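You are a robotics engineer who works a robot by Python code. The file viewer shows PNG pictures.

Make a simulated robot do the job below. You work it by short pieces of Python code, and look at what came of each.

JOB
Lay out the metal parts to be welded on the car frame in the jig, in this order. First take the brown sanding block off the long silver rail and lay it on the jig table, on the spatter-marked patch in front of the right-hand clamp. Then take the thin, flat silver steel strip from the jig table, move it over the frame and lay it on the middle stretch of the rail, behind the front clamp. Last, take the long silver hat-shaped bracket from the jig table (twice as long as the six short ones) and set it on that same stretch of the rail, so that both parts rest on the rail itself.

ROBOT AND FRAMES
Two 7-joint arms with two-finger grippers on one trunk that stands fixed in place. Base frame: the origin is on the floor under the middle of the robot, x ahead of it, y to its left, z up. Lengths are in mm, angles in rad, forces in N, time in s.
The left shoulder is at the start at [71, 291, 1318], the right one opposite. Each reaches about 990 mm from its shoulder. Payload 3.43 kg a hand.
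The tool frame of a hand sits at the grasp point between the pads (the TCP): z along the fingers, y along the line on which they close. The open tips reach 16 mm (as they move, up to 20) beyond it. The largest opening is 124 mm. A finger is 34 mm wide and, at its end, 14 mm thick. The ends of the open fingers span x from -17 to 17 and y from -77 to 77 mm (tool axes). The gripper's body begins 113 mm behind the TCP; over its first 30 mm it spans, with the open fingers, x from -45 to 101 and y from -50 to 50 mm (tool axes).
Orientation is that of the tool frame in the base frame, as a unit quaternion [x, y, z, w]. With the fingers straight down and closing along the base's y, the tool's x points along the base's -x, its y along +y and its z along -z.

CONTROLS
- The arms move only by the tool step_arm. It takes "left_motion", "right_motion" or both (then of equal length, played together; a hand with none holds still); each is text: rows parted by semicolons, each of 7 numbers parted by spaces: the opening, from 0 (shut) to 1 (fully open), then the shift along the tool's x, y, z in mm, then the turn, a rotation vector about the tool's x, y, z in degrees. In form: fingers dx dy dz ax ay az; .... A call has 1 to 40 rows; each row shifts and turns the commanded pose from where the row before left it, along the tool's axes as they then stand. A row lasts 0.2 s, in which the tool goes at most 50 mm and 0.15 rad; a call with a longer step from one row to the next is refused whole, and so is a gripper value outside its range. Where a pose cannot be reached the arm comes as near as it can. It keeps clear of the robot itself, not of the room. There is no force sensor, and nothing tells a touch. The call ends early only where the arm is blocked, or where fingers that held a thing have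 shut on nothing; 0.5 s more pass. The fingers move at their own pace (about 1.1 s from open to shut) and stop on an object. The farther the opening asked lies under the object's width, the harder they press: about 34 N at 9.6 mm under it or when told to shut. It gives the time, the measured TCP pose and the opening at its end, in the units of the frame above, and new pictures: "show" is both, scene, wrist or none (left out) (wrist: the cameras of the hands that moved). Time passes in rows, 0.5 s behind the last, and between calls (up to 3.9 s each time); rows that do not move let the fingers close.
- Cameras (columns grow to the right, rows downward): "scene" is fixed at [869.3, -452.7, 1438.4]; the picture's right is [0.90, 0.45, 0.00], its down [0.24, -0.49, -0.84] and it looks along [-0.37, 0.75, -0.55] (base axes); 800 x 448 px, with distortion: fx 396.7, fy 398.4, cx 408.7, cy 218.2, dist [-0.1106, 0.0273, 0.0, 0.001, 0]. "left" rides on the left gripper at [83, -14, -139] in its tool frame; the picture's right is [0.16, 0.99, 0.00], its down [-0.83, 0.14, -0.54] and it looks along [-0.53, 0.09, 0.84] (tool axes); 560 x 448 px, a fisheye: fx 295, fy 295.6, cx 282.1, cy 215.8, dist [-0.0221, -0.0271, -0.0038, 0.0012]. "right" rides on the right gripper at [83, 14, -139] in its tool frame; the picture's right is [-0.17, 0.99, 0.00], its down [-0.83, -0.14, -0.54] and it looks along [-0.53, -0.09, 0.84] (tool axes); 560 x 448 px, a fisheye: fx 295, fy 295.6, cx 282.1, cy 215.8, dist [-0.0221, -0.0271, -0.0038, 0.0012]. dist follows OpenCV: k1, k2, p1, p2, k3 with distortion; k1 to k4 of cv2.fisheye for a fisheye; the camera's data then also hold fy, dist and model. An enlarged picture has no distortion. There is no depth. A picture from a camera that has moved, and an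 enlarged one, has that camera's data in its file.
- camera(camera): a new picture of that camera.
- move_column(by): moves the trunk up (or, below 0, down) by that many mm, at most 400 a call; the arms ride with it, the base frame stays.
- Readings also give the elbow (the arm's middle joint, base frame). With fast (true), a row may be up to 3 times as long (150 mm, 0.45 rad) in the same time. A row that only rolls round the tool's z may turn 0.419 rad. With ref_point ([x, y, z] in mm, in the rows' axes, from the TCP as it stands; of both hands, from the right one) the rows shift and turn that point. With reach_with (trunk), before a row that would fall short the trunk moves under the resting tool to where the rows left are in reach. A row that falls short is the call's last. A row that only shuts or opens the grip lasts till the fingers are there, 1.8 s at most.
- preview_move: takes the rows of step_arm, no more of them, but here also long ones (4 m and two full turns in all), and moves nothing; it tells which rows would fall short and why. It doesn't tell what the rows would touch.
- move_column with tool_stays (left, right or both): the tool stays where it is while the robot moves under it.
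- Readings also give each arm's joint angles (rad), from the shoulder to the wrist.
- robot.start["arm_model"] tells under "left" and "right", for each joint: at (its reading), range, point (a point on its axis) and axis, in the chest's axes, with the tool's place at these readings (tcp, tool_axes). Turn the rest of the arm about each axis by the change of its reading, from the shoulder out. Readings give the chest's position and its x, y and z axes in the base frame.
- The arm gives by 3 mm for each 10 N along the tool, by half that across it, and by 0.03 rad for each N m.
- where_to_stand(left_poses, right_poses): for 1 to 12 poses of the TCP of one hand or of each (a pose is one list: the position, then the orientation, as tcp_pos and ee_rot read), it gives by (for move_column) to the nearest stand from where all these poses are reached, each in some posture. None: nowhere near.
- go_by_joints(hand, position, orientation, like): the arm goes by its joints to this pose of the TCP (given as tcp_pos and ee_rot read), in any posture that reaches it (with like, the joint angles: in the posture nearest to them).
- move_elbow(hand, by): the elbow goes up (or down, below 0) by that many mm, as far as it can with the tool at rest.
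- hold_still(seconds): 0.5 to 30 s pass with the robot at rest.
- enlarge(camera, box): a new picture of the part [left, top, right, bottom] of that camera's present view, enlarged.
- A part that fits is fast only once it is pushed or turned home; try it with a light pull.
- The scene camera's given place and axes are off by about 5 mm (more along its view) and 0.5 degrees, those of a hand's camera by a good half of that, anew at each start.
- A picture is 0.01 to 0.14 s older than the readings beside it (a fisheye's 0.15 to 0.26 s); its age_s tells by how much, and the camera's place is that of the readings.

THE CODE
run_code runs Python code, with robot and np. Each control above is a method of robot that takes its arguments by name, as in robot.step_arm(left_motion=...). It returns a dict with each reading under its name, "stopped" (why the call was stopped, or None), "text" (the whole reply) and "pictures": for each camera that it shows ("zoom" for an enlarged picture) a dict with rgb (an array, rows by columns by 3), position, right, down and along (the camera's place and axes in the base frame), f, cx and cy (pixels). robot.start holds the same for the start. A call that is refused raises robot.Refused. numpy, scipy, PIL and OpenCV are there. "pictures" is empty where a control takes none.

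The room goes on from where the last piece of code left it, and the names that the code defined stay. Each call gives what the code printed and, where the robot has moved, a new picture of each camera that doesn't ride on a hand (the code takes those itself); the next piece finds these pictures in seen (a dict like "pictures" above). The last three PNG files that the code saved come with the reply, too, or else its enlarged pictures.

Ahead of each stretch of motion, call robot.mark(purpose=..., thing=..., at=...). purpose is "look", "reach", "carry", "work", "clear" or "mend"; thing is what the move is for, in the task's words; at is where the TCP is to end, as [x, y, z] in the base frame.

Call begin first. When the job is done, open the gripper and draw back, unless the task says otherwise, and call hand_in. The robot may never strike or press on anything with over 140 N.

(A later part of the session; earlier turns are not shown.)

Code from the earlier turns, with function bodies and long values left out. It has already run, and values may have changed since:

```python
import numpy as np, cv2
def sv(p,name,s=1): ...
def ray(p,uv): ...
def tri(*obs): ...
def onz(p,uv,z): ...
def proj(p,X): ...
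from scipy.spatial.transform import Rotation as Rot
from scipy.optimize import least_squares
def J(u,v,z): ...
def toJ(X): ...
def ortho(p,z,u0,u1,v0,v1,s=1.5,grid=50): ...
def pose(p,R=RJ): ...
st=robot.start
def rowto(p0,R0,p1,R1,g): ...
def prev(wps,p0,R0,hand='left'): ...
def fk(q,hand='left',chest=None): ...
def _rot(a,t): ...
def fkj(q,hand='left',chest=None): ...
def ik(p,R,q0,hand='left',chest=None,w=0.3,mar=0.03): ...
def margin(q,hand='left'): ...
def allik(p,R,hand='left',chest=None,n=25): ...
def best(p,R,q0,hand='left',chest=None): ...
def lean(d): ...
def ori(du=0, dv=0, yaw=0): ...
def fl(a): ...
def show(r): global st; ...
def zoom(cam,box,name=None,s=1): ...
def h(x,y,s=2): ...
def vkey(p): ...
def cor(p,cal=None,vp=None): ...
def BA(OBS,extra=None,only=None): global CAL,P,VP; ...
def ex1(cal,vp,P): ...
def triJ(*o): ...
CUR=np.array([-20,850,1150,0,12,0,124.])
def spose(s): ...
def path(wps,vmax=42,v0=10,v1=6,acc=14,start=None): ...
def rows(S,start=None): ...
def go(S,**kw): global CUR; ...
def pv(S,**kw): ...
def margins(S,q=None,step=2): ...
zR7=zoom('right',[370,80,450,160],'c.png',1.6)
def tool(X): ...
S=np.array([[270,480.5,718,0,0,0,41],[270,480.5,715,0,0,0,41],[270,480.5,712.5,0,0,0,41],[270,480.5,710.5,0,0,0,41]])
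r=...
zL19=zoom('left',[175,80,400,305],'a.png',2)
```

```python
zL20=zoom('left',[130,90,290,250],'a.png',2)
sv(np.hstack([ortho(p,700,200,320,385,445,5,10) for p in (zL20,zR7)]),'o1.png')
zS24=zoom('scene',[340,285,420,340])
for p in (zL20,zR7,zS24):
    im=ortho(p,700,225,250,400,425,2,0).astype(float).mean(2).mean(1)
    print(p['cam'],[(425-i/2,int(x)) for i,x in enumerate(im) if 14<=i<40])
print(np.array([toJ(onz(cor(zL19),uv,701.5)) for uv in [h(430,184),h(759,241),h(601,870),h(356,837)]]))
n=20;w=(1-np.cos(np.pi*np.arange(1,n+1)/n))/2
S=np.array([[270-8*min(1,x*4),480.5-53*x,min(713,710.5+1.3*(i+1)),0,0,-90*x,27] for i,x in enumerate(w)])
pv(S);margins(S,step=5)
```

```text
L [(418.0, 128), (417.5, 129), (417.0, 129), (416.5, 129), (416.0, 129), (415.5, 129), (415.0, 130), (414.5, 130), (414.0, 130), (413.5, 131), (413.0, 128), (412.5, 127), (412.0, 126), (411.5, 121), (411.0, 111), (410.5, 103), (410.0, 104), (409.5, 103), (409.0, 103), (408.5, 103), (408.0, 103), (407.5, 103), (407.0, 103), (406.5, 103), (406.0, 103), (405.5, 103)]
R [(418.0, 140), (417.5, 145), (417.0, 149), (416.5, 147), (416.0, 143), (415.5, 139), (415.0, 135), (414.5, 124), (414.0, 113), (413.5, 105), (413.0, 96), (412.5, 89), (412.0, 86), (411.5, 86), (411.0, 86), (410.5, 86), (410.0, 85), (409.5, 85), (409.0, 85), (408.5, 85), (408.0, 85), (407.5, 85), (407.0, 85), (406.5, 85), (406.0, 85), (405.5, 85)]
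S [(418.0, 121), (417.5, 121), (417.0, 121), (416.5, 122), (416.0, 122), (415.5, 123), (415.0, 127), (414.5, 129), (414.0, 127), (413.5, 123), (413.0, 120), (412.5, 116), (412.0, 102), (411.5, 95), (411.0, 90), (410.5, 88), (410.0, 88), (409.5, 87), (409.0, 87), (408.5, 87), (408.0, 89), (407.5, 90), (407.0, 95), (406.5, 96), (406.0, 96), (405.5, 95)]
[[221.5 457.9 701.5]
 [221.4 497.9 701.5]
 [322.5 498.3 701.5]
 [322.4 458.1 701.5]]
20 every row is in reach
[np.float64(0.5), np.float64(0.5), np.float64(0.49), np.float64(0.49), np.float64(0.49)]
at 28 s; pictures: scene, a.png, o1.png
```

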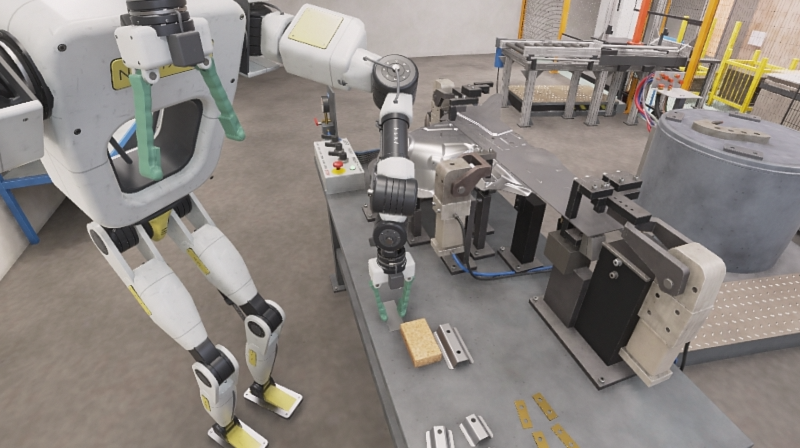

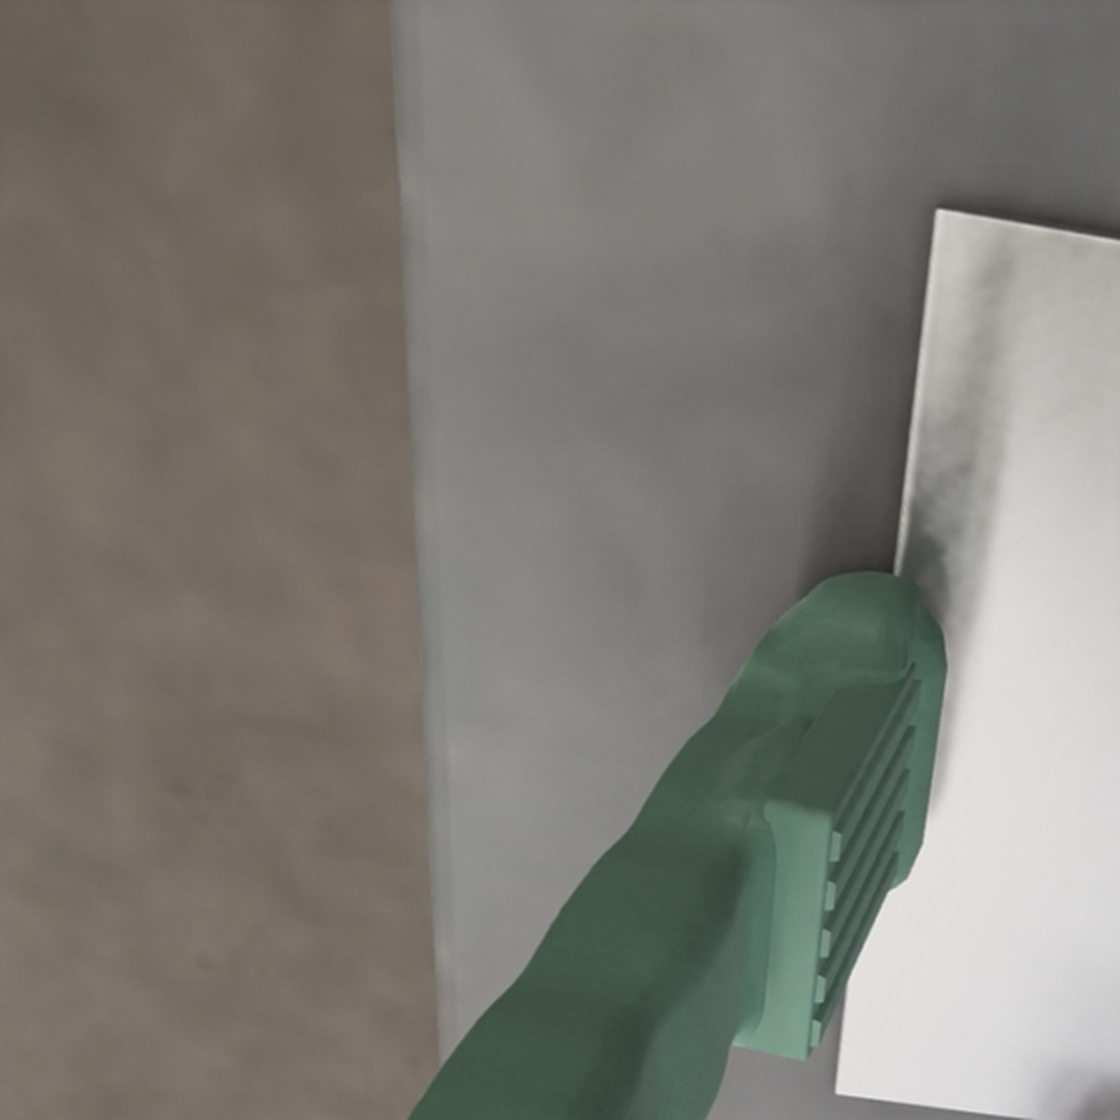

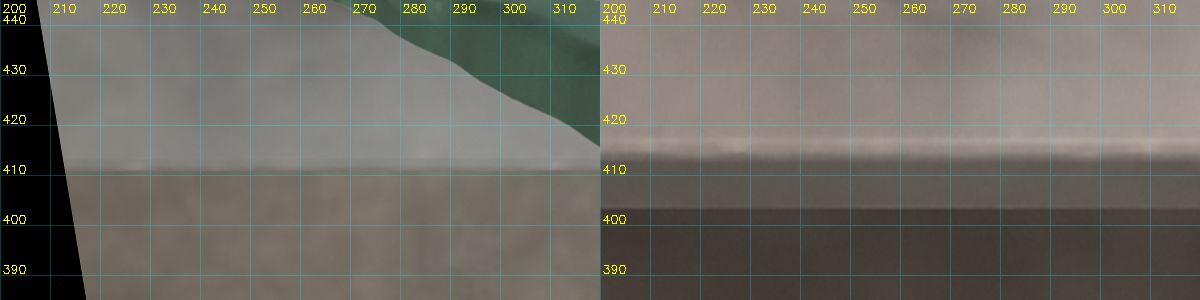

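```python
n=18;w=(1-np.cos(np.pi*np.arange(1,n+1)/n))/2
S=np.array([[270-8*min(1,x*4),480.5-51.5*x,min(713.5,710.5+1.5*(i+1)),0,0,-90*x,27] for i,x in enumerate(w)])
robot.mark(purpose='work',thing='thin flat silver steel strip',at=fl(J(262,429,719.5)))
r=go(S)
L7=robot.camera(camera='left')['pictures']['left'];L7['cam']='L'
zL21=zoom('left',[175,80,400,305],'a.png',2)
zS25=zoom('scene',[335,290,435,350],'b.png',1.6)
zR8=zoom('right',[350,75,440,165],'c.png',1.6)
```

```text
clock: 30.2
left_tcp_pos: [524.0, 146.8, 719.8]
left_ee_rot: [0.497, 0.868, -0.001, 0.002]
left_finger_gap: 26.8
left_joint angles: [1.787, 0.22, -2.149, 1.388, -0.915, -0.115, 1.728]
left_elbow: [439.8, 346.8, 1212.9]
right_tcp_pos: [395.8, -151.8, 1238.8]
right_ee_rot: [0.0, 1.0, 0.001, 0.001]
right_finger_gap: 123.9
right_joint angles: [2.833, 0.464, -1.728, 2.171, -1.314, 0.716, -2.967]
right_elbow: [319.9, -434.4, 1576.2]
left joints allow a turn about the tool's z of: [4.887, -1.571]
trunk travel left (down, up): [-473.0, 118.0]
chest position: [53.9, -0.5, 1327.6]
chest axes: [[0.9022, 0.0, -0.4314], [0.0, 1.0, 0.0], [0.4314, 0.0, 0.9022]]
stopped in row 5 (left hand): the held thing left the tool; the commanded pose is now the measured one
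J [266.7 474.3 719.8] rot vs RJ [ 0.  -0.3 14.6] stopped stopped in row 5 (left hand): the held thing left the tool; the commanded pose is now the measured one
cmd [262.  429.  713.5   0.    0.  -90.   27. ]
at 30 s; pictures: scene, a.png, b.png, c.png
```

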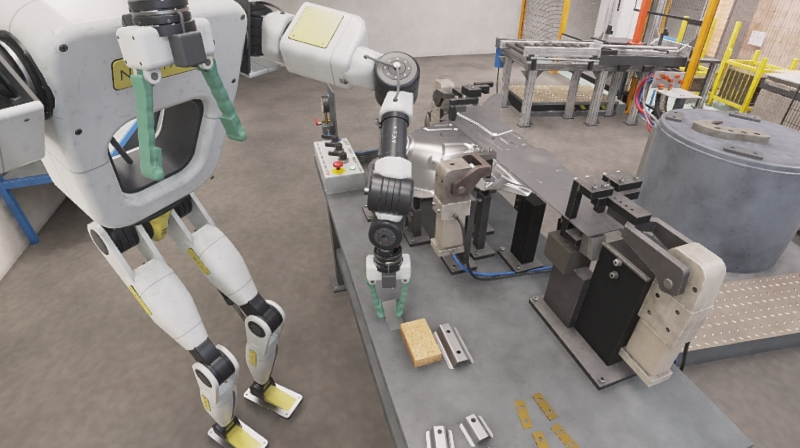

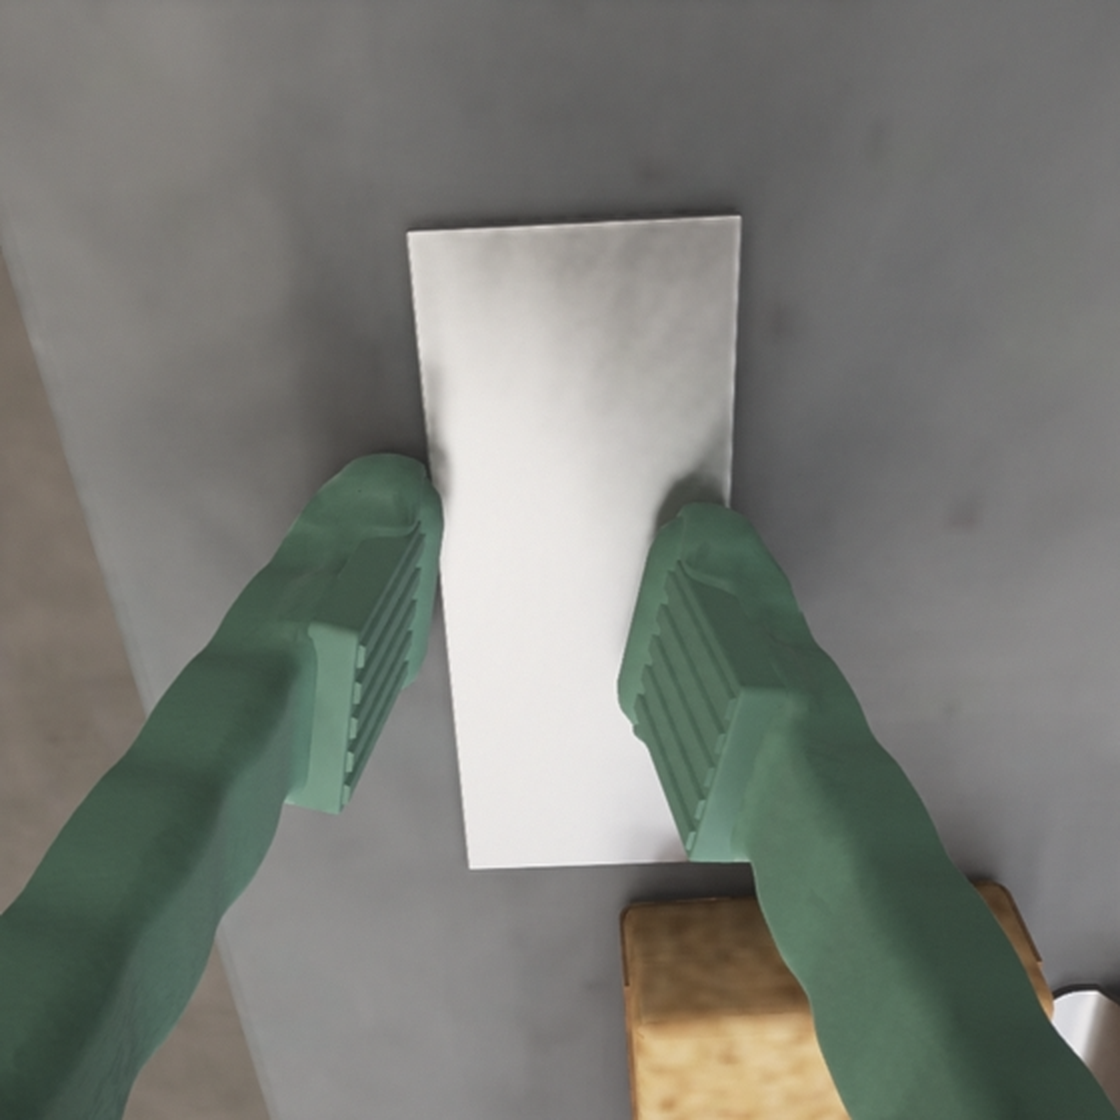

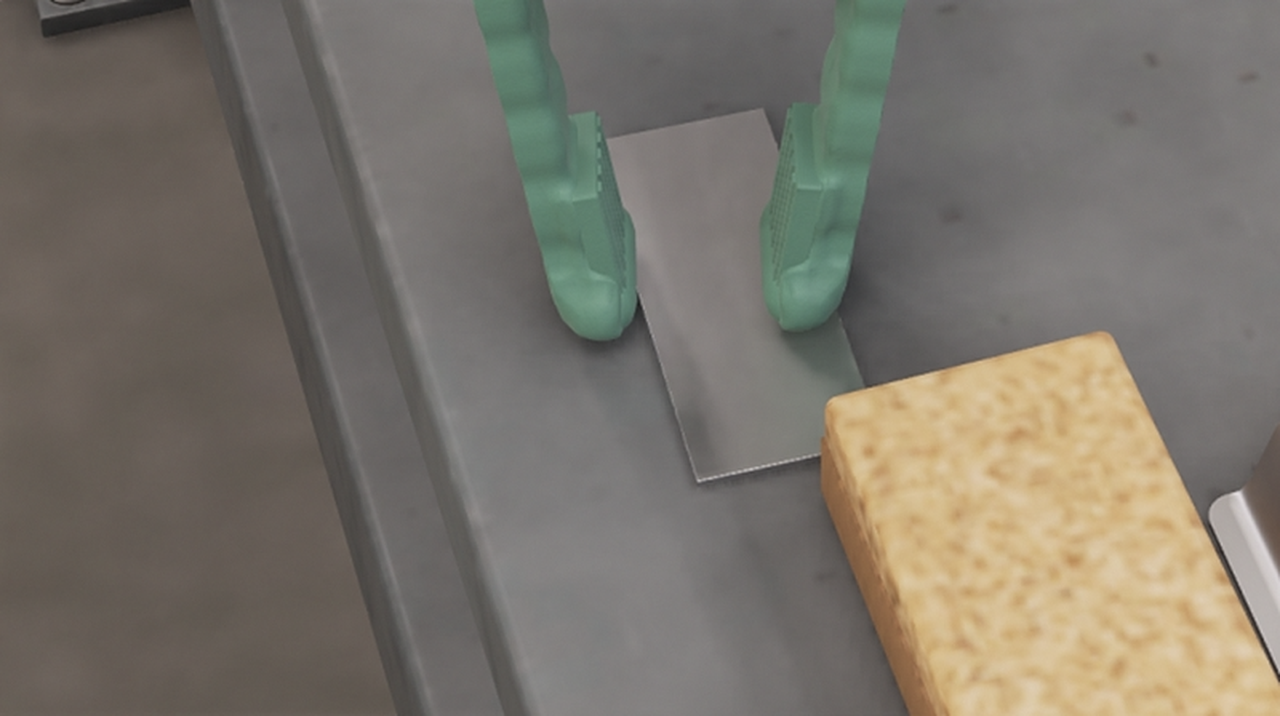

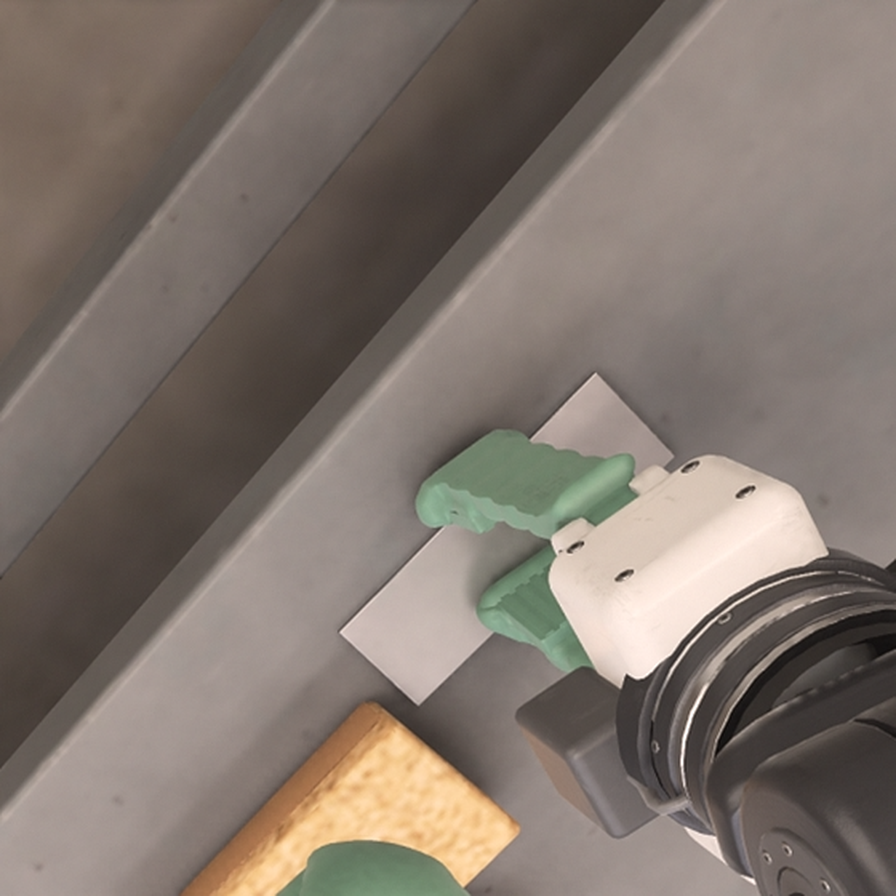

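```python
def go(S,**kw):
    global CUR
    r=robot.step_arm(left_motion=rows(S),**kw);CUR=np.array(S[-1],float);show(r)
    if r['stopped']:
        R=Rot.from_quat(st['left_ee_rot'])
        a=least_squares(lambda x:(ori(*x).inv()*R).as_rotvec(),CUR[3:6]).x
        CUR=np.r_[toJ(np.array(st['left_tcp_pos'])),a,CUR[6]]
    print('cmd',CUR);return r
def show(r):
    global st
    st={**st,**{k:v for k,v in r.items() if k not in('pictures',)}}
    R=Rot.from_quat(st['left_ee_rot']);a=least_squares(lambda x:(ori(*x).inv()*R).as_rotvec(),CUR[3:6]).x
    print('t',st['clock'],'J',toJ(np.array(st['left_tcp_pos'])),a,'gap',st['left_finger_gap'],'q',st['left_joint angles'],'chest',st['chest position'],'stopped',r['stopped'])
CUR=np.array([266.7,474.3,719.8,0,0,-14.6,27])
def strip_pose(p,uvs,z=701.5):
    Q=np.array([toJ(onz(cor(p),uv,z)) for uv in uvs]);a=np.degrees(np.arctan2(*((Q[2]+Q[3]-Q[0]-Q[1])[[1,0]])))
    print(Q,Q.mean(0),a,np.linalg.norm(Q-np.roll(Q,1,0),axis=1));return Q.mean(0),a
Q=np.array([toJ(onz(cor(zL21),uv,701.5)) for uv in [h(407,232),h(741,215),h(470,869)]])
c=(Q[1]+Q[2])/2;a0=np.degrees(np.arctan2(*(Q[2]-Q[0])[[1,0]]));print(Q,c,a0)
def ax(a): return np.array([np.cos(np.radians(a)),np.sin(np.radians(a))])
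g=c[:2]+22*ax(a0)
S=np.array([[267,474.5,723,0,0,-14,27],[272,475.5,725,0,0,-11,36],[282,476.5,725.5,0,0,-7,43],[*(g-[2,0]),724.5,0,0,a0,43],[*g,722,0,0,a0,43],[*g,719.8,0,0,a0,43],[*g,718,0,0,a0,43]])
robot.mark(purpose='mend',thing='thin flat silver steel strip',at=fl(J(*g,719.5)))
r=go(S)
zL22=zoom('left',[175,50,400,275],'a.png',2)
zS26=zoom('scene',[335,290,435,350],'b.png',1.6)
```

```text
[[219.7 463.2 701.5]
 [221.3 503.6 701.5]
 [321.3 459.1 701.5]] [271.3 481.4 701.5] -2.2902507031988035
t 31.8 J [294.4 479.3 718.9] [ 0.1  0.  -2.4] gap 42.7 q [1.752, 0.175, -2.084, 1.255, -0.962, -0.086, 1.866] chest [53.4, -0.6, 1327.8] stopped None
cmd [293.3 480.5 718.    0.    0.   -2.3  43. ]
at 32 s; pictures: scene, a.png, b.png
```

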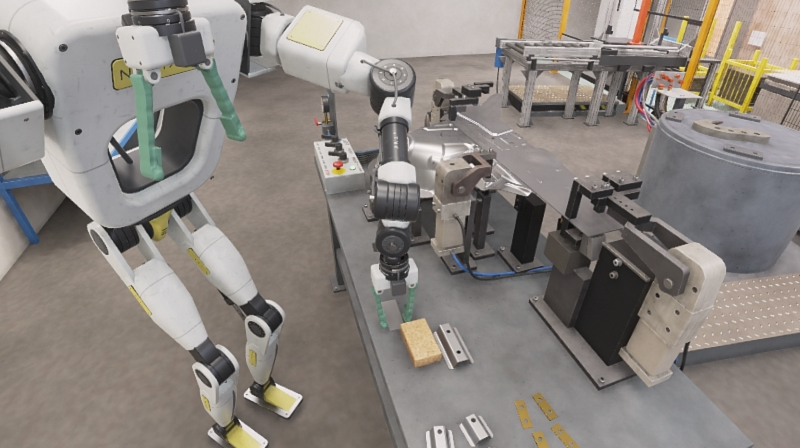

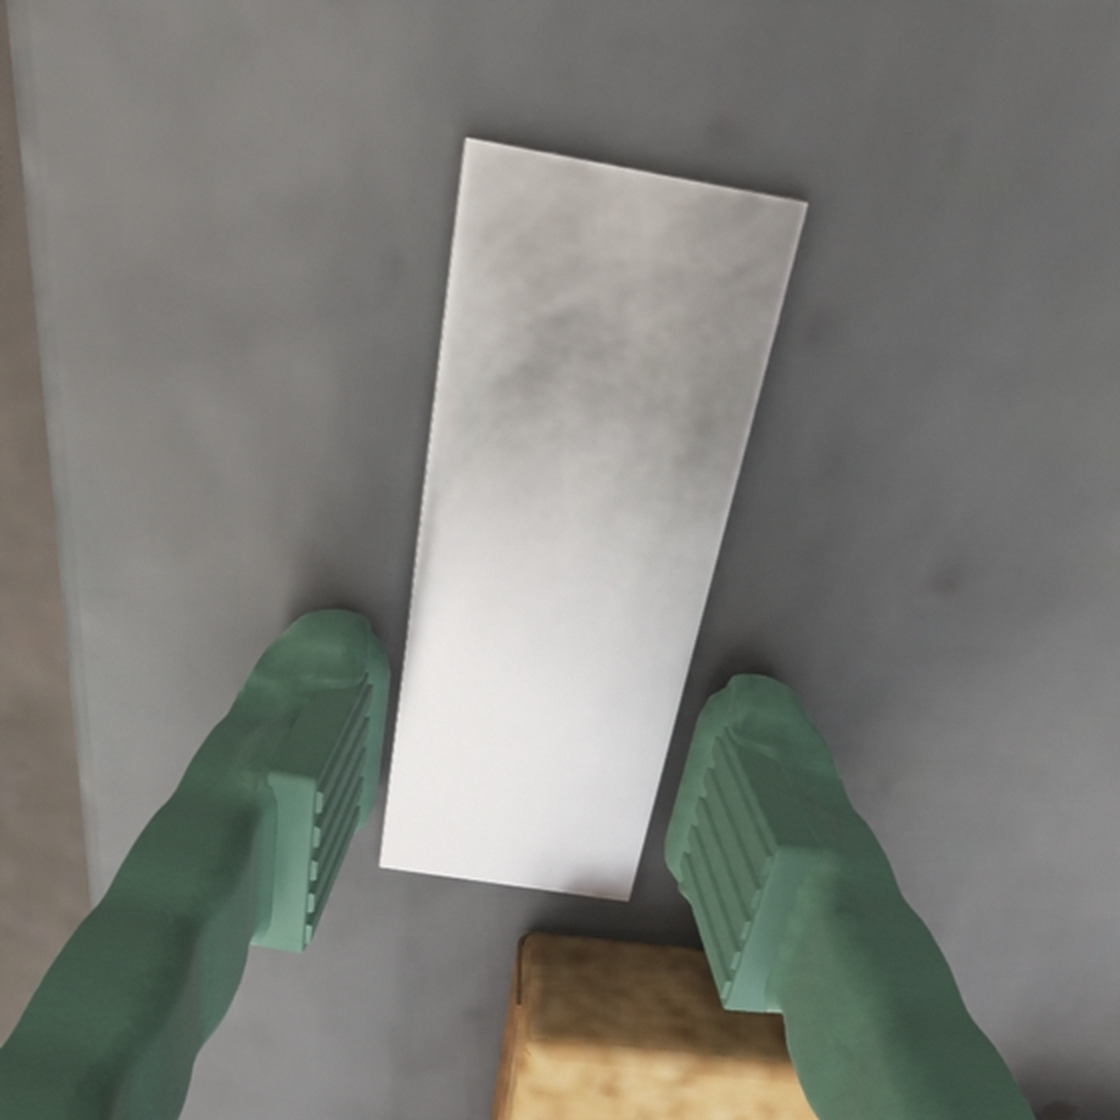

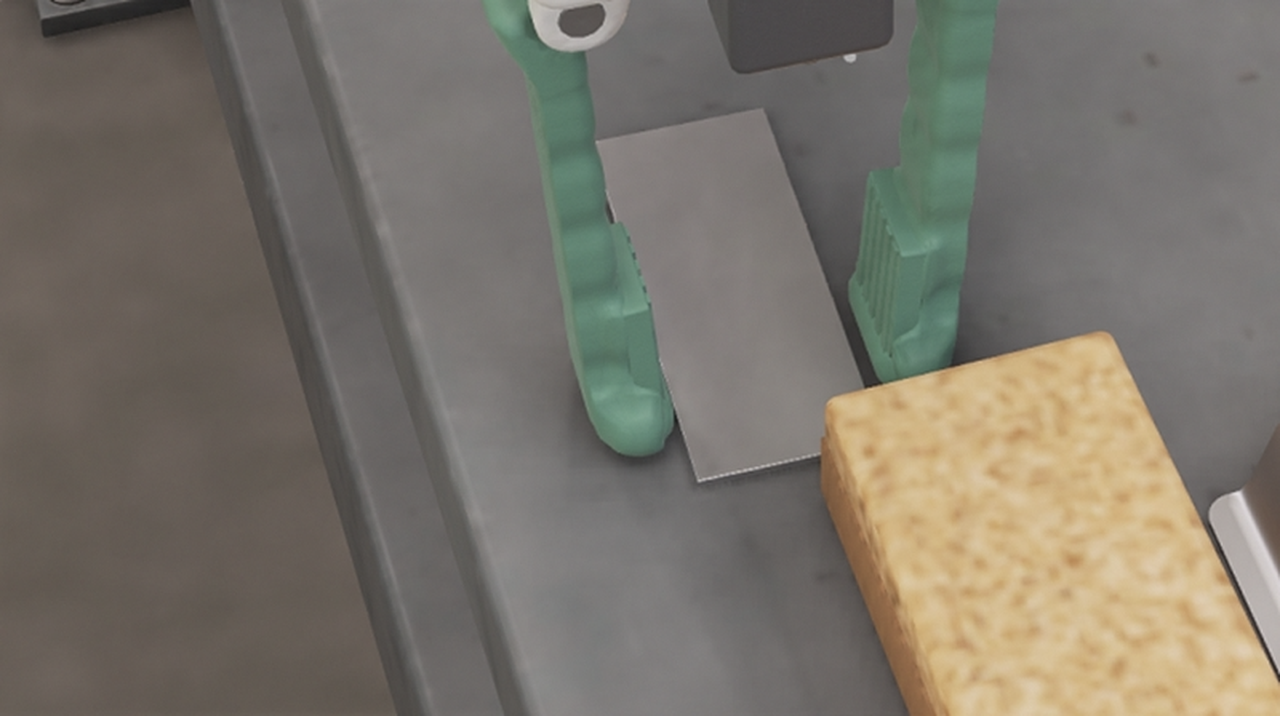

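```python
c,a=strip_pose(zL22,[h(466,137),h(808,203),h(630,901),h(379,867)])
rad=75.5;piv=CUR[:2]-rad*ax(a0);print(piv)
ang=a0-np.cumsum([1.5,3,4.5,5.5,6,6,6,5,3.5])
S=np.array([[*(piv+rad*ax(t)),717.2,0,0,t,38] for t in ang])
robot.mark(purpose='work',thing='thin flat silver steel strip',at=fl(J(*(piv+rad*ax(-90)),719.5)))
r=go(S)
zL23=zoom('left',[175,50,400,275],'a.png',2)
zS27=zoom('scene',[335,280,435,340],'b.png',1.6)
```

```text
[[217.7 463.2 701.5]
 [219.5 503.  701.5]
 [319.7 499.  701.5]
 [318.1 458.7 701.5]] [268.7 481.  701.5] -2.4415038828219724 [100.5  39.8 100.3  40.3]
[217.9 483.5]
t 34.1 J [274.3 431.7 719.8] [  0.5   0.5 -42.9] gap 38.2 q [1.782, 0.162, -2.159, 1.433, -0.909, -0.154, 1.325] chest [52.4, -0.2, 1327.3] stopped None
cmd [272.8 431.7 717.2   0.    0.  -43.3  38. ]
at 34 s; pictures: scene, a.png, b.png
```

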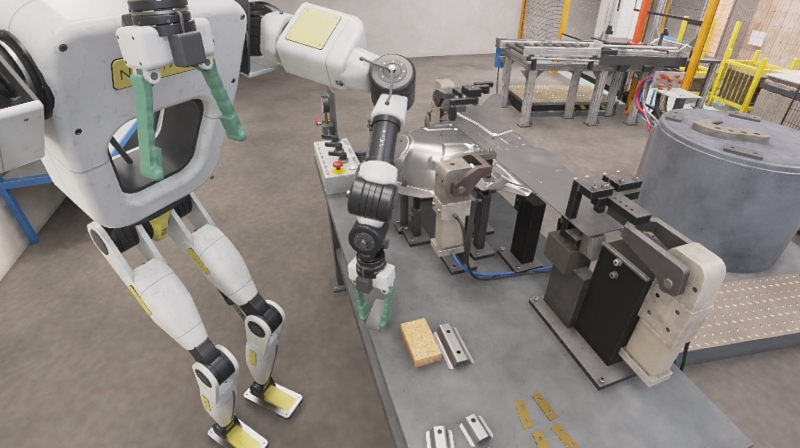

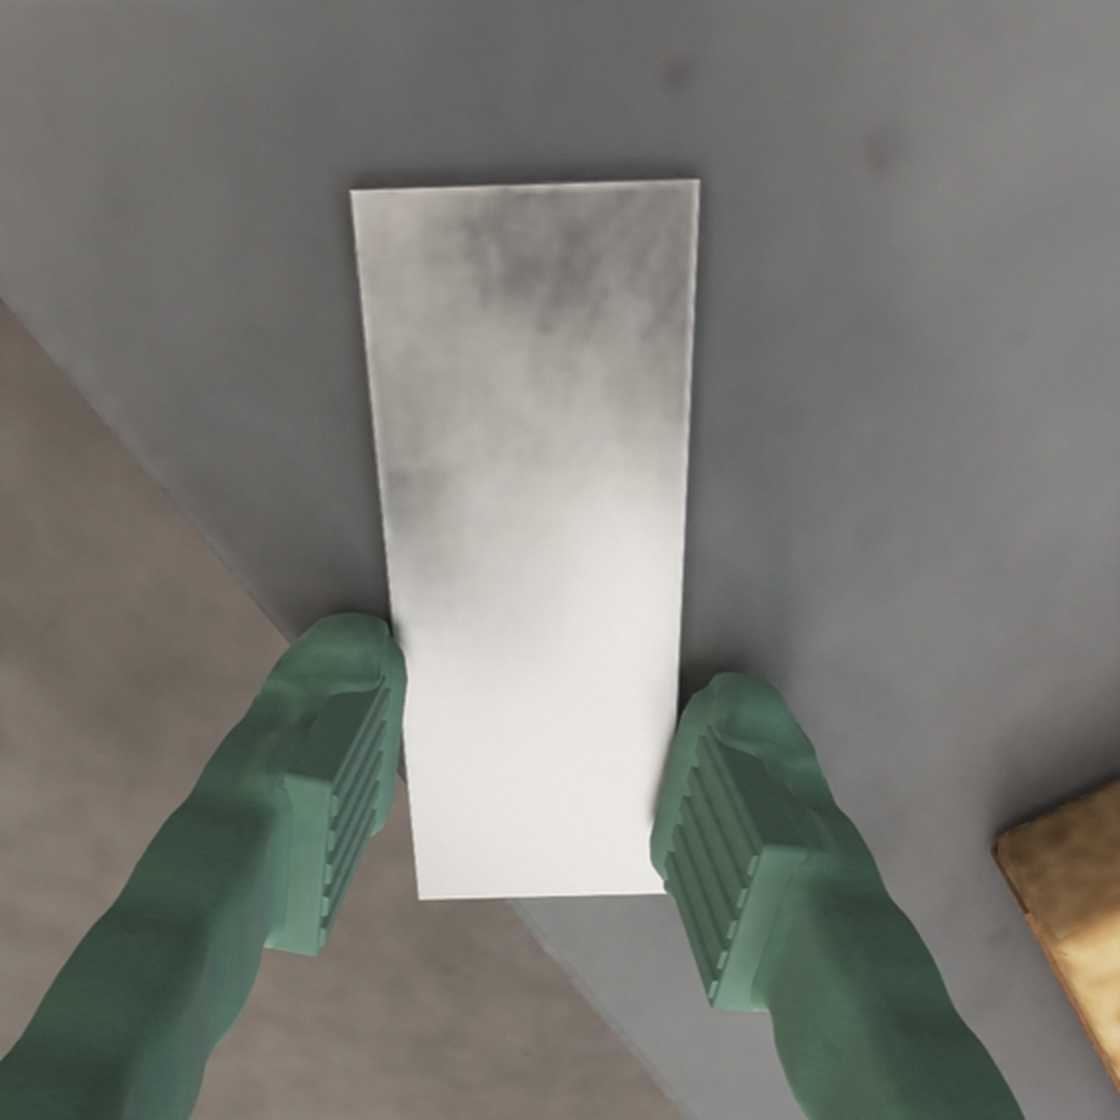

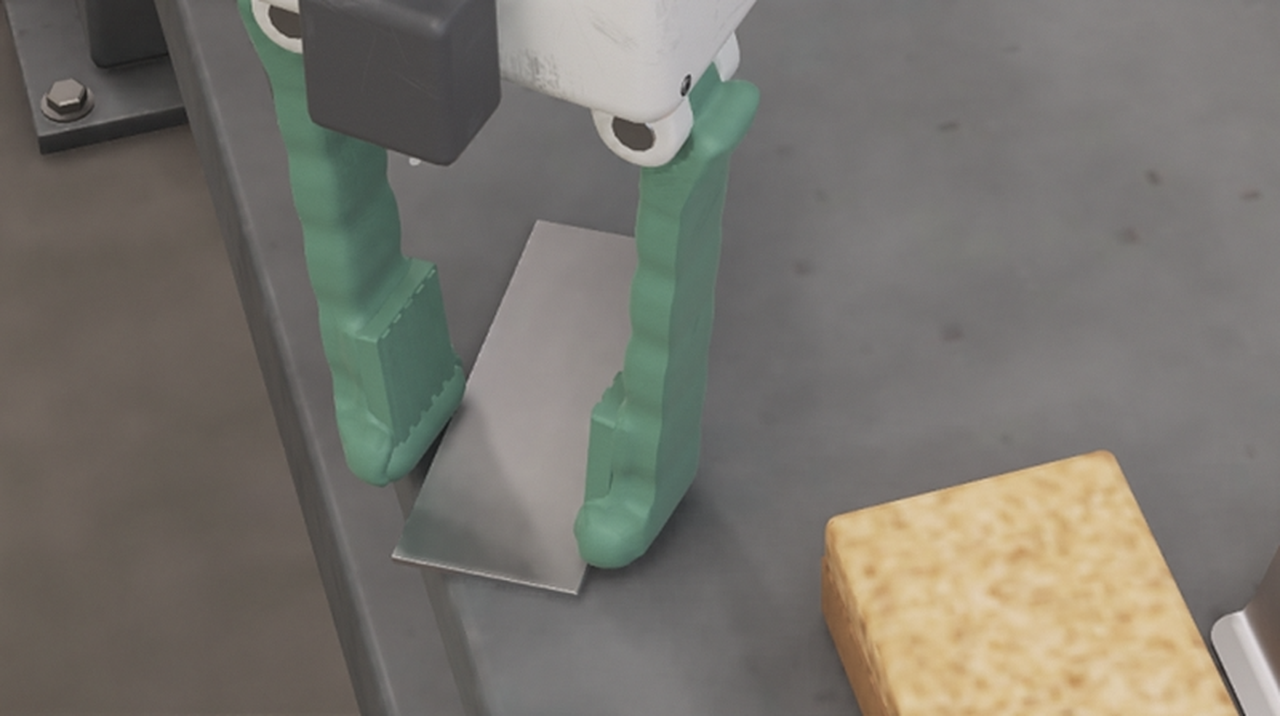

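```python
Q=np.array([toJ(onz(cor(zL23),uv,701.5)) for uv in [h(350,190),h(700,179),h(419,899)]])
c=(Q[1]+Q[2])/2;a1=np.degrees(np.arctan2(*(Q[2]-Q[0])[[1,0]]));print(Q,c,a1)
print('edge',[toJ(onz(cor(zL23),uv,699)) for uv in [h(1,296),h(693,1118)]])
Q=np.array([toJ(onz(cor(zS27),uv,701.5)) for uv in [h(538,220,1.6),h(392,556,1.6),h(578,593,1.6)]])
c2=(Q[0]+Q[2])/2;a2=np.degrees(np.arctan2(*(Q[1]-Q[0])[[1,0]]));print(Q,c2,a2)
```

```text
[[201.6 453.2 701.5]
 [223.1 487.6 701.5]
 [287.9 399.5 701.5]] [255.5 443.6 701.5] -31.90460856153452
edge [array([187., 410., 699.]), array([358.9, 411. , 699. ])]
[[201.7 455.3 701.5]
 [286.5 402.5 701.5]
 [307.8 436.4 701.5]] [254.8 445.9 701.5] -31.918975169725307
at 34 s; pictures: none, as the robot has not moved
```

```python
c=np.array([254.5,444.5]);a1=-31.9
piv=c-31*ax(a1)
def rot2(v,a): a=np.radians(a);return np.array([[np.cos(a),-np.sin(a)],[np.sin(a),np.cos(a)]])@v
ang=-np.cumsum([2,4,5.5,6.5,7,7,7,6.5,5.5,4,2])
S=np.array([[*(piv+rot2(CUR[:2]-piv,t)),717.8,0,0,CUR[5]+t,38] for t in ang]);print(S[-1])
robot.mark(purpose='work',thing='thin flat silver steel strip',at=fl(J(*S[-1,:2],719.5)))
r=go(S)
zL24=zoom('left',[150,50,400,300],'a.png',2)
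zS28=zoom('scene',[325,275,425,335],'b.png',1.6)
```

```text
[ 228.   407.6  717.8    0.     0.  -100.3   38. ]
t 36.7 J [229.3 405.  719.6] [  -0.     0.7 -100.3] gap 37.7 q [1.792, 0.209, -2.196, 1.621, -0.895, -0.257, 0.429] chest [53.0, -0.1, 1326.3] stopped None
cmd [ 228.   407.6  717.8    0.     0.  -100.3   38. ]
at 37 s; pictures: scene, a.png, b.png
```

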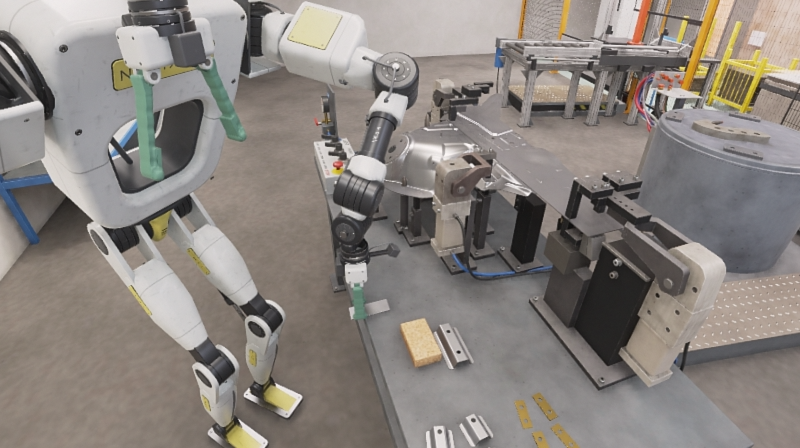

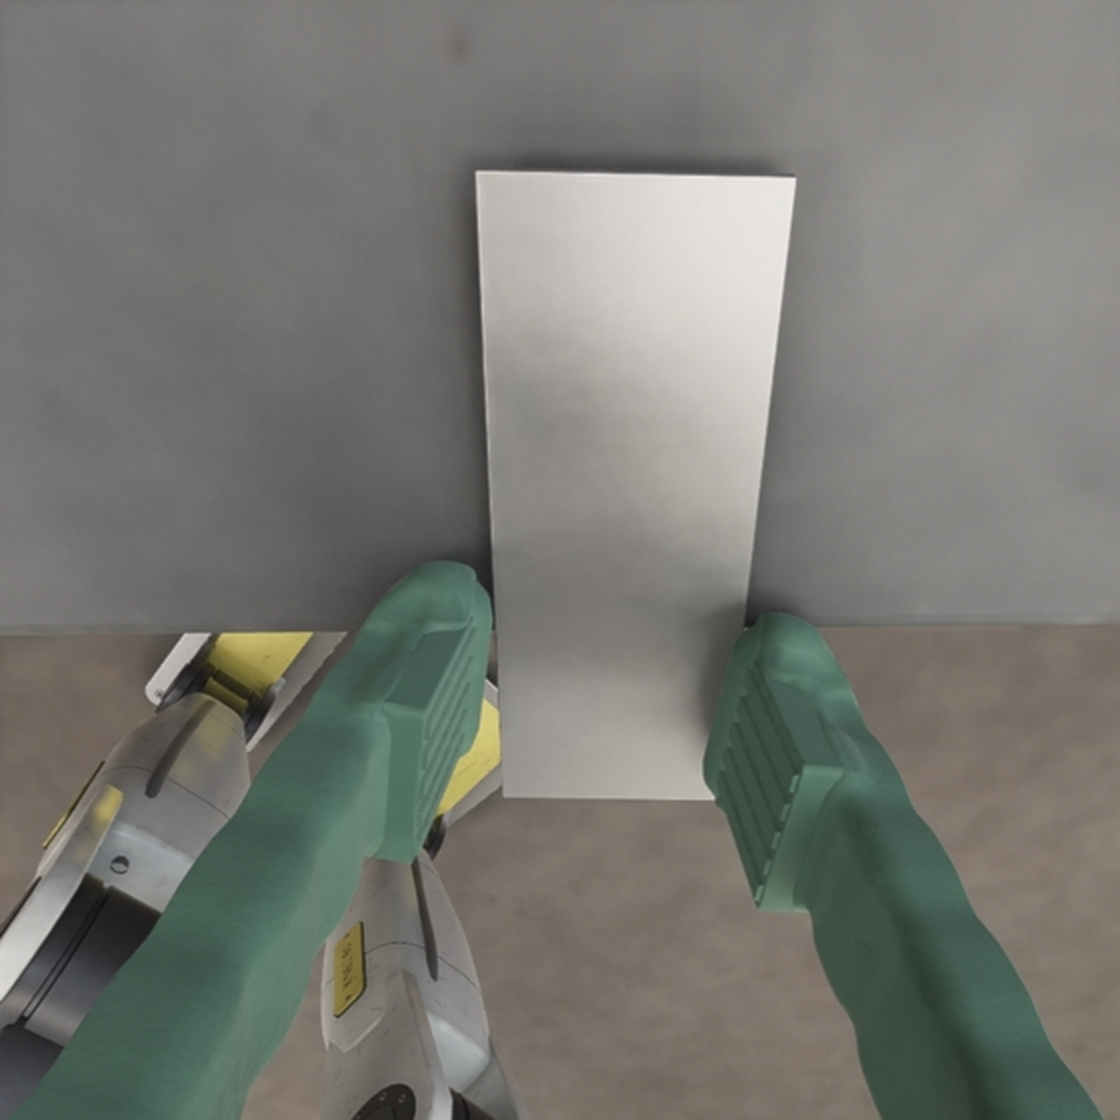

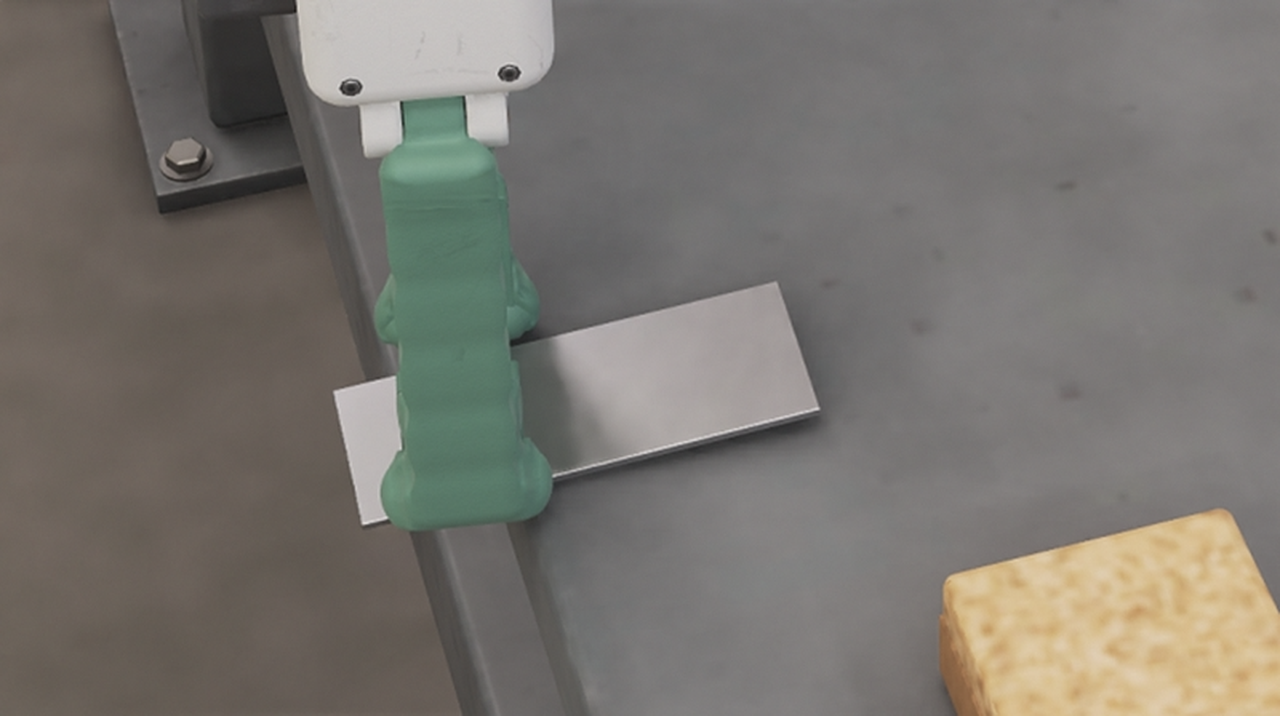

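```python
for o in [((zL24,h(475,171)),(zS28,h(777,282,1.6))),((zL24,h(797,177)),(zS28,h(819,408,1.6))),((zL24,h(503,797)),(zS28,h(333,391,1.6)))]: print(triJ(*o))
c,a=strip_pose(zS28,[h(777,282,1.6),h(819,408,1.6),h(361,524,1.6),h(333,391,1.6)])
Q=np.array([toJ(onz(cor(zL24),uv,701.5)) for uv in [h(475,171),h(797,177),h(503,797)]]);print(Q)
print('edge',[toJ(onz(cor(zL24),uv,699)) for uv in [h(1,635),h(1118,623)]])
zR9=zoom('right',[345,70,425,150],'c.png',1.6)
```

```text
(array([216.8, 479.3, 707.5]), [0.0, 0.0])
(array([257. , 477.7, 708.3]), [0.3, 0.3])
(array([213.4, 380. , 701.7]), [0.1, 0.1])
[[210.9 480.8 701.5]
 [250.5 479.1 701.5]
 [252.6 378.2 701.5]
 [213.1 380.  701.5]] [231.8 429.5 701.5] -88.77204910139744 [100.9  39.7 101.   39.6]
[[216.2 478.9 701.5]
 [258.2 477.5 701.5]
 [213.4 380.  701.5]]
edge [array([132.1, 412.8, 699. ]), array([317.7, 411.1, 699. ])]
at 37 s; pictures: c.png
```

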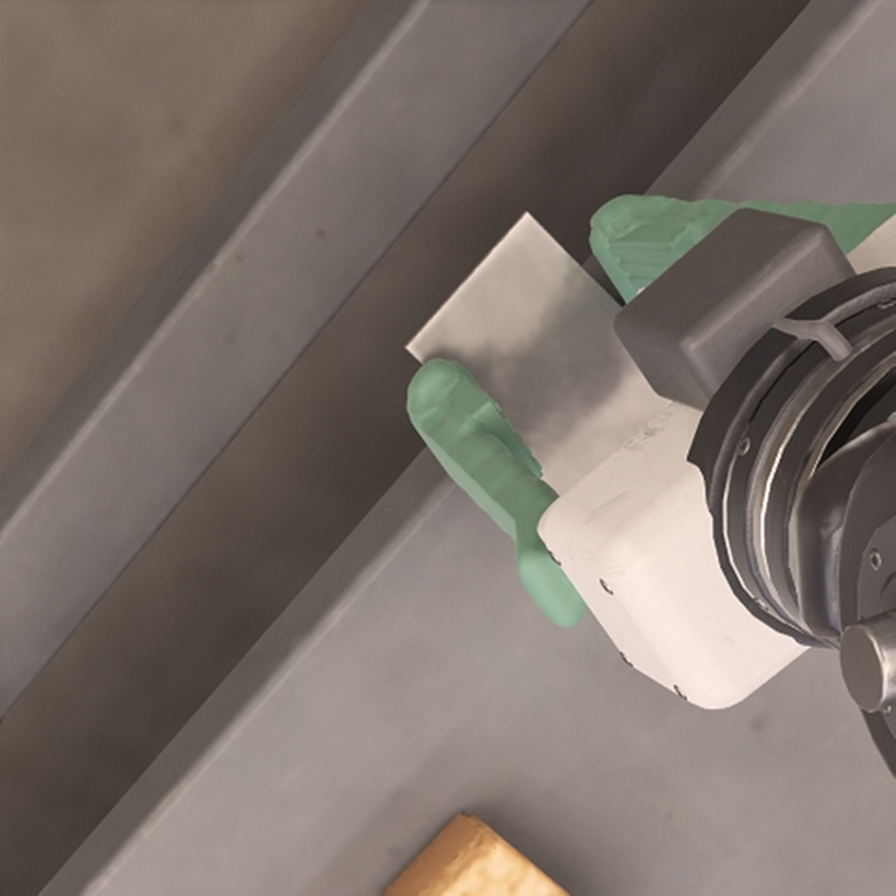

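```python
S=np.array([[228,407.6,720,0,0,-100.3,38],[228.3,407,722.5,0,0,-100,38],[229.5,404,724.5,0,0,-98,48],[231.5,398,725,0,0,-94.5,54],[232.7,393.5,724.5,0,0,-92.5,54],[233,392,723.5,0,0,-92,54]])
robot.mark(purpose='reach',thing='thin flat silver steel strip',at=fl(J(233,392,713)))
r=go(S)
zL25=zoom('left',[150,20,400,270],'a.png',2)
zS29=zoom('scene',[325,275,425,335],'b.png',1.6)
zR10=zoom('right',[345,70,425,150],'c.png',1.6)
```

```text
t 38.3 J [232.7 389.8 723.5] [  0.    0.4 -91.9] gap 54.3 q [1.772, 0.195, -2.152, 1.627, -0.948, -0.279, 0.597] chest [53.2, -0.1, 1326.3] stopped None
cmd [233.  392.  723.5   0.    0.  -92.   54. ]
at 38 s; pictures: scene, a.png, b.png, c.png
```

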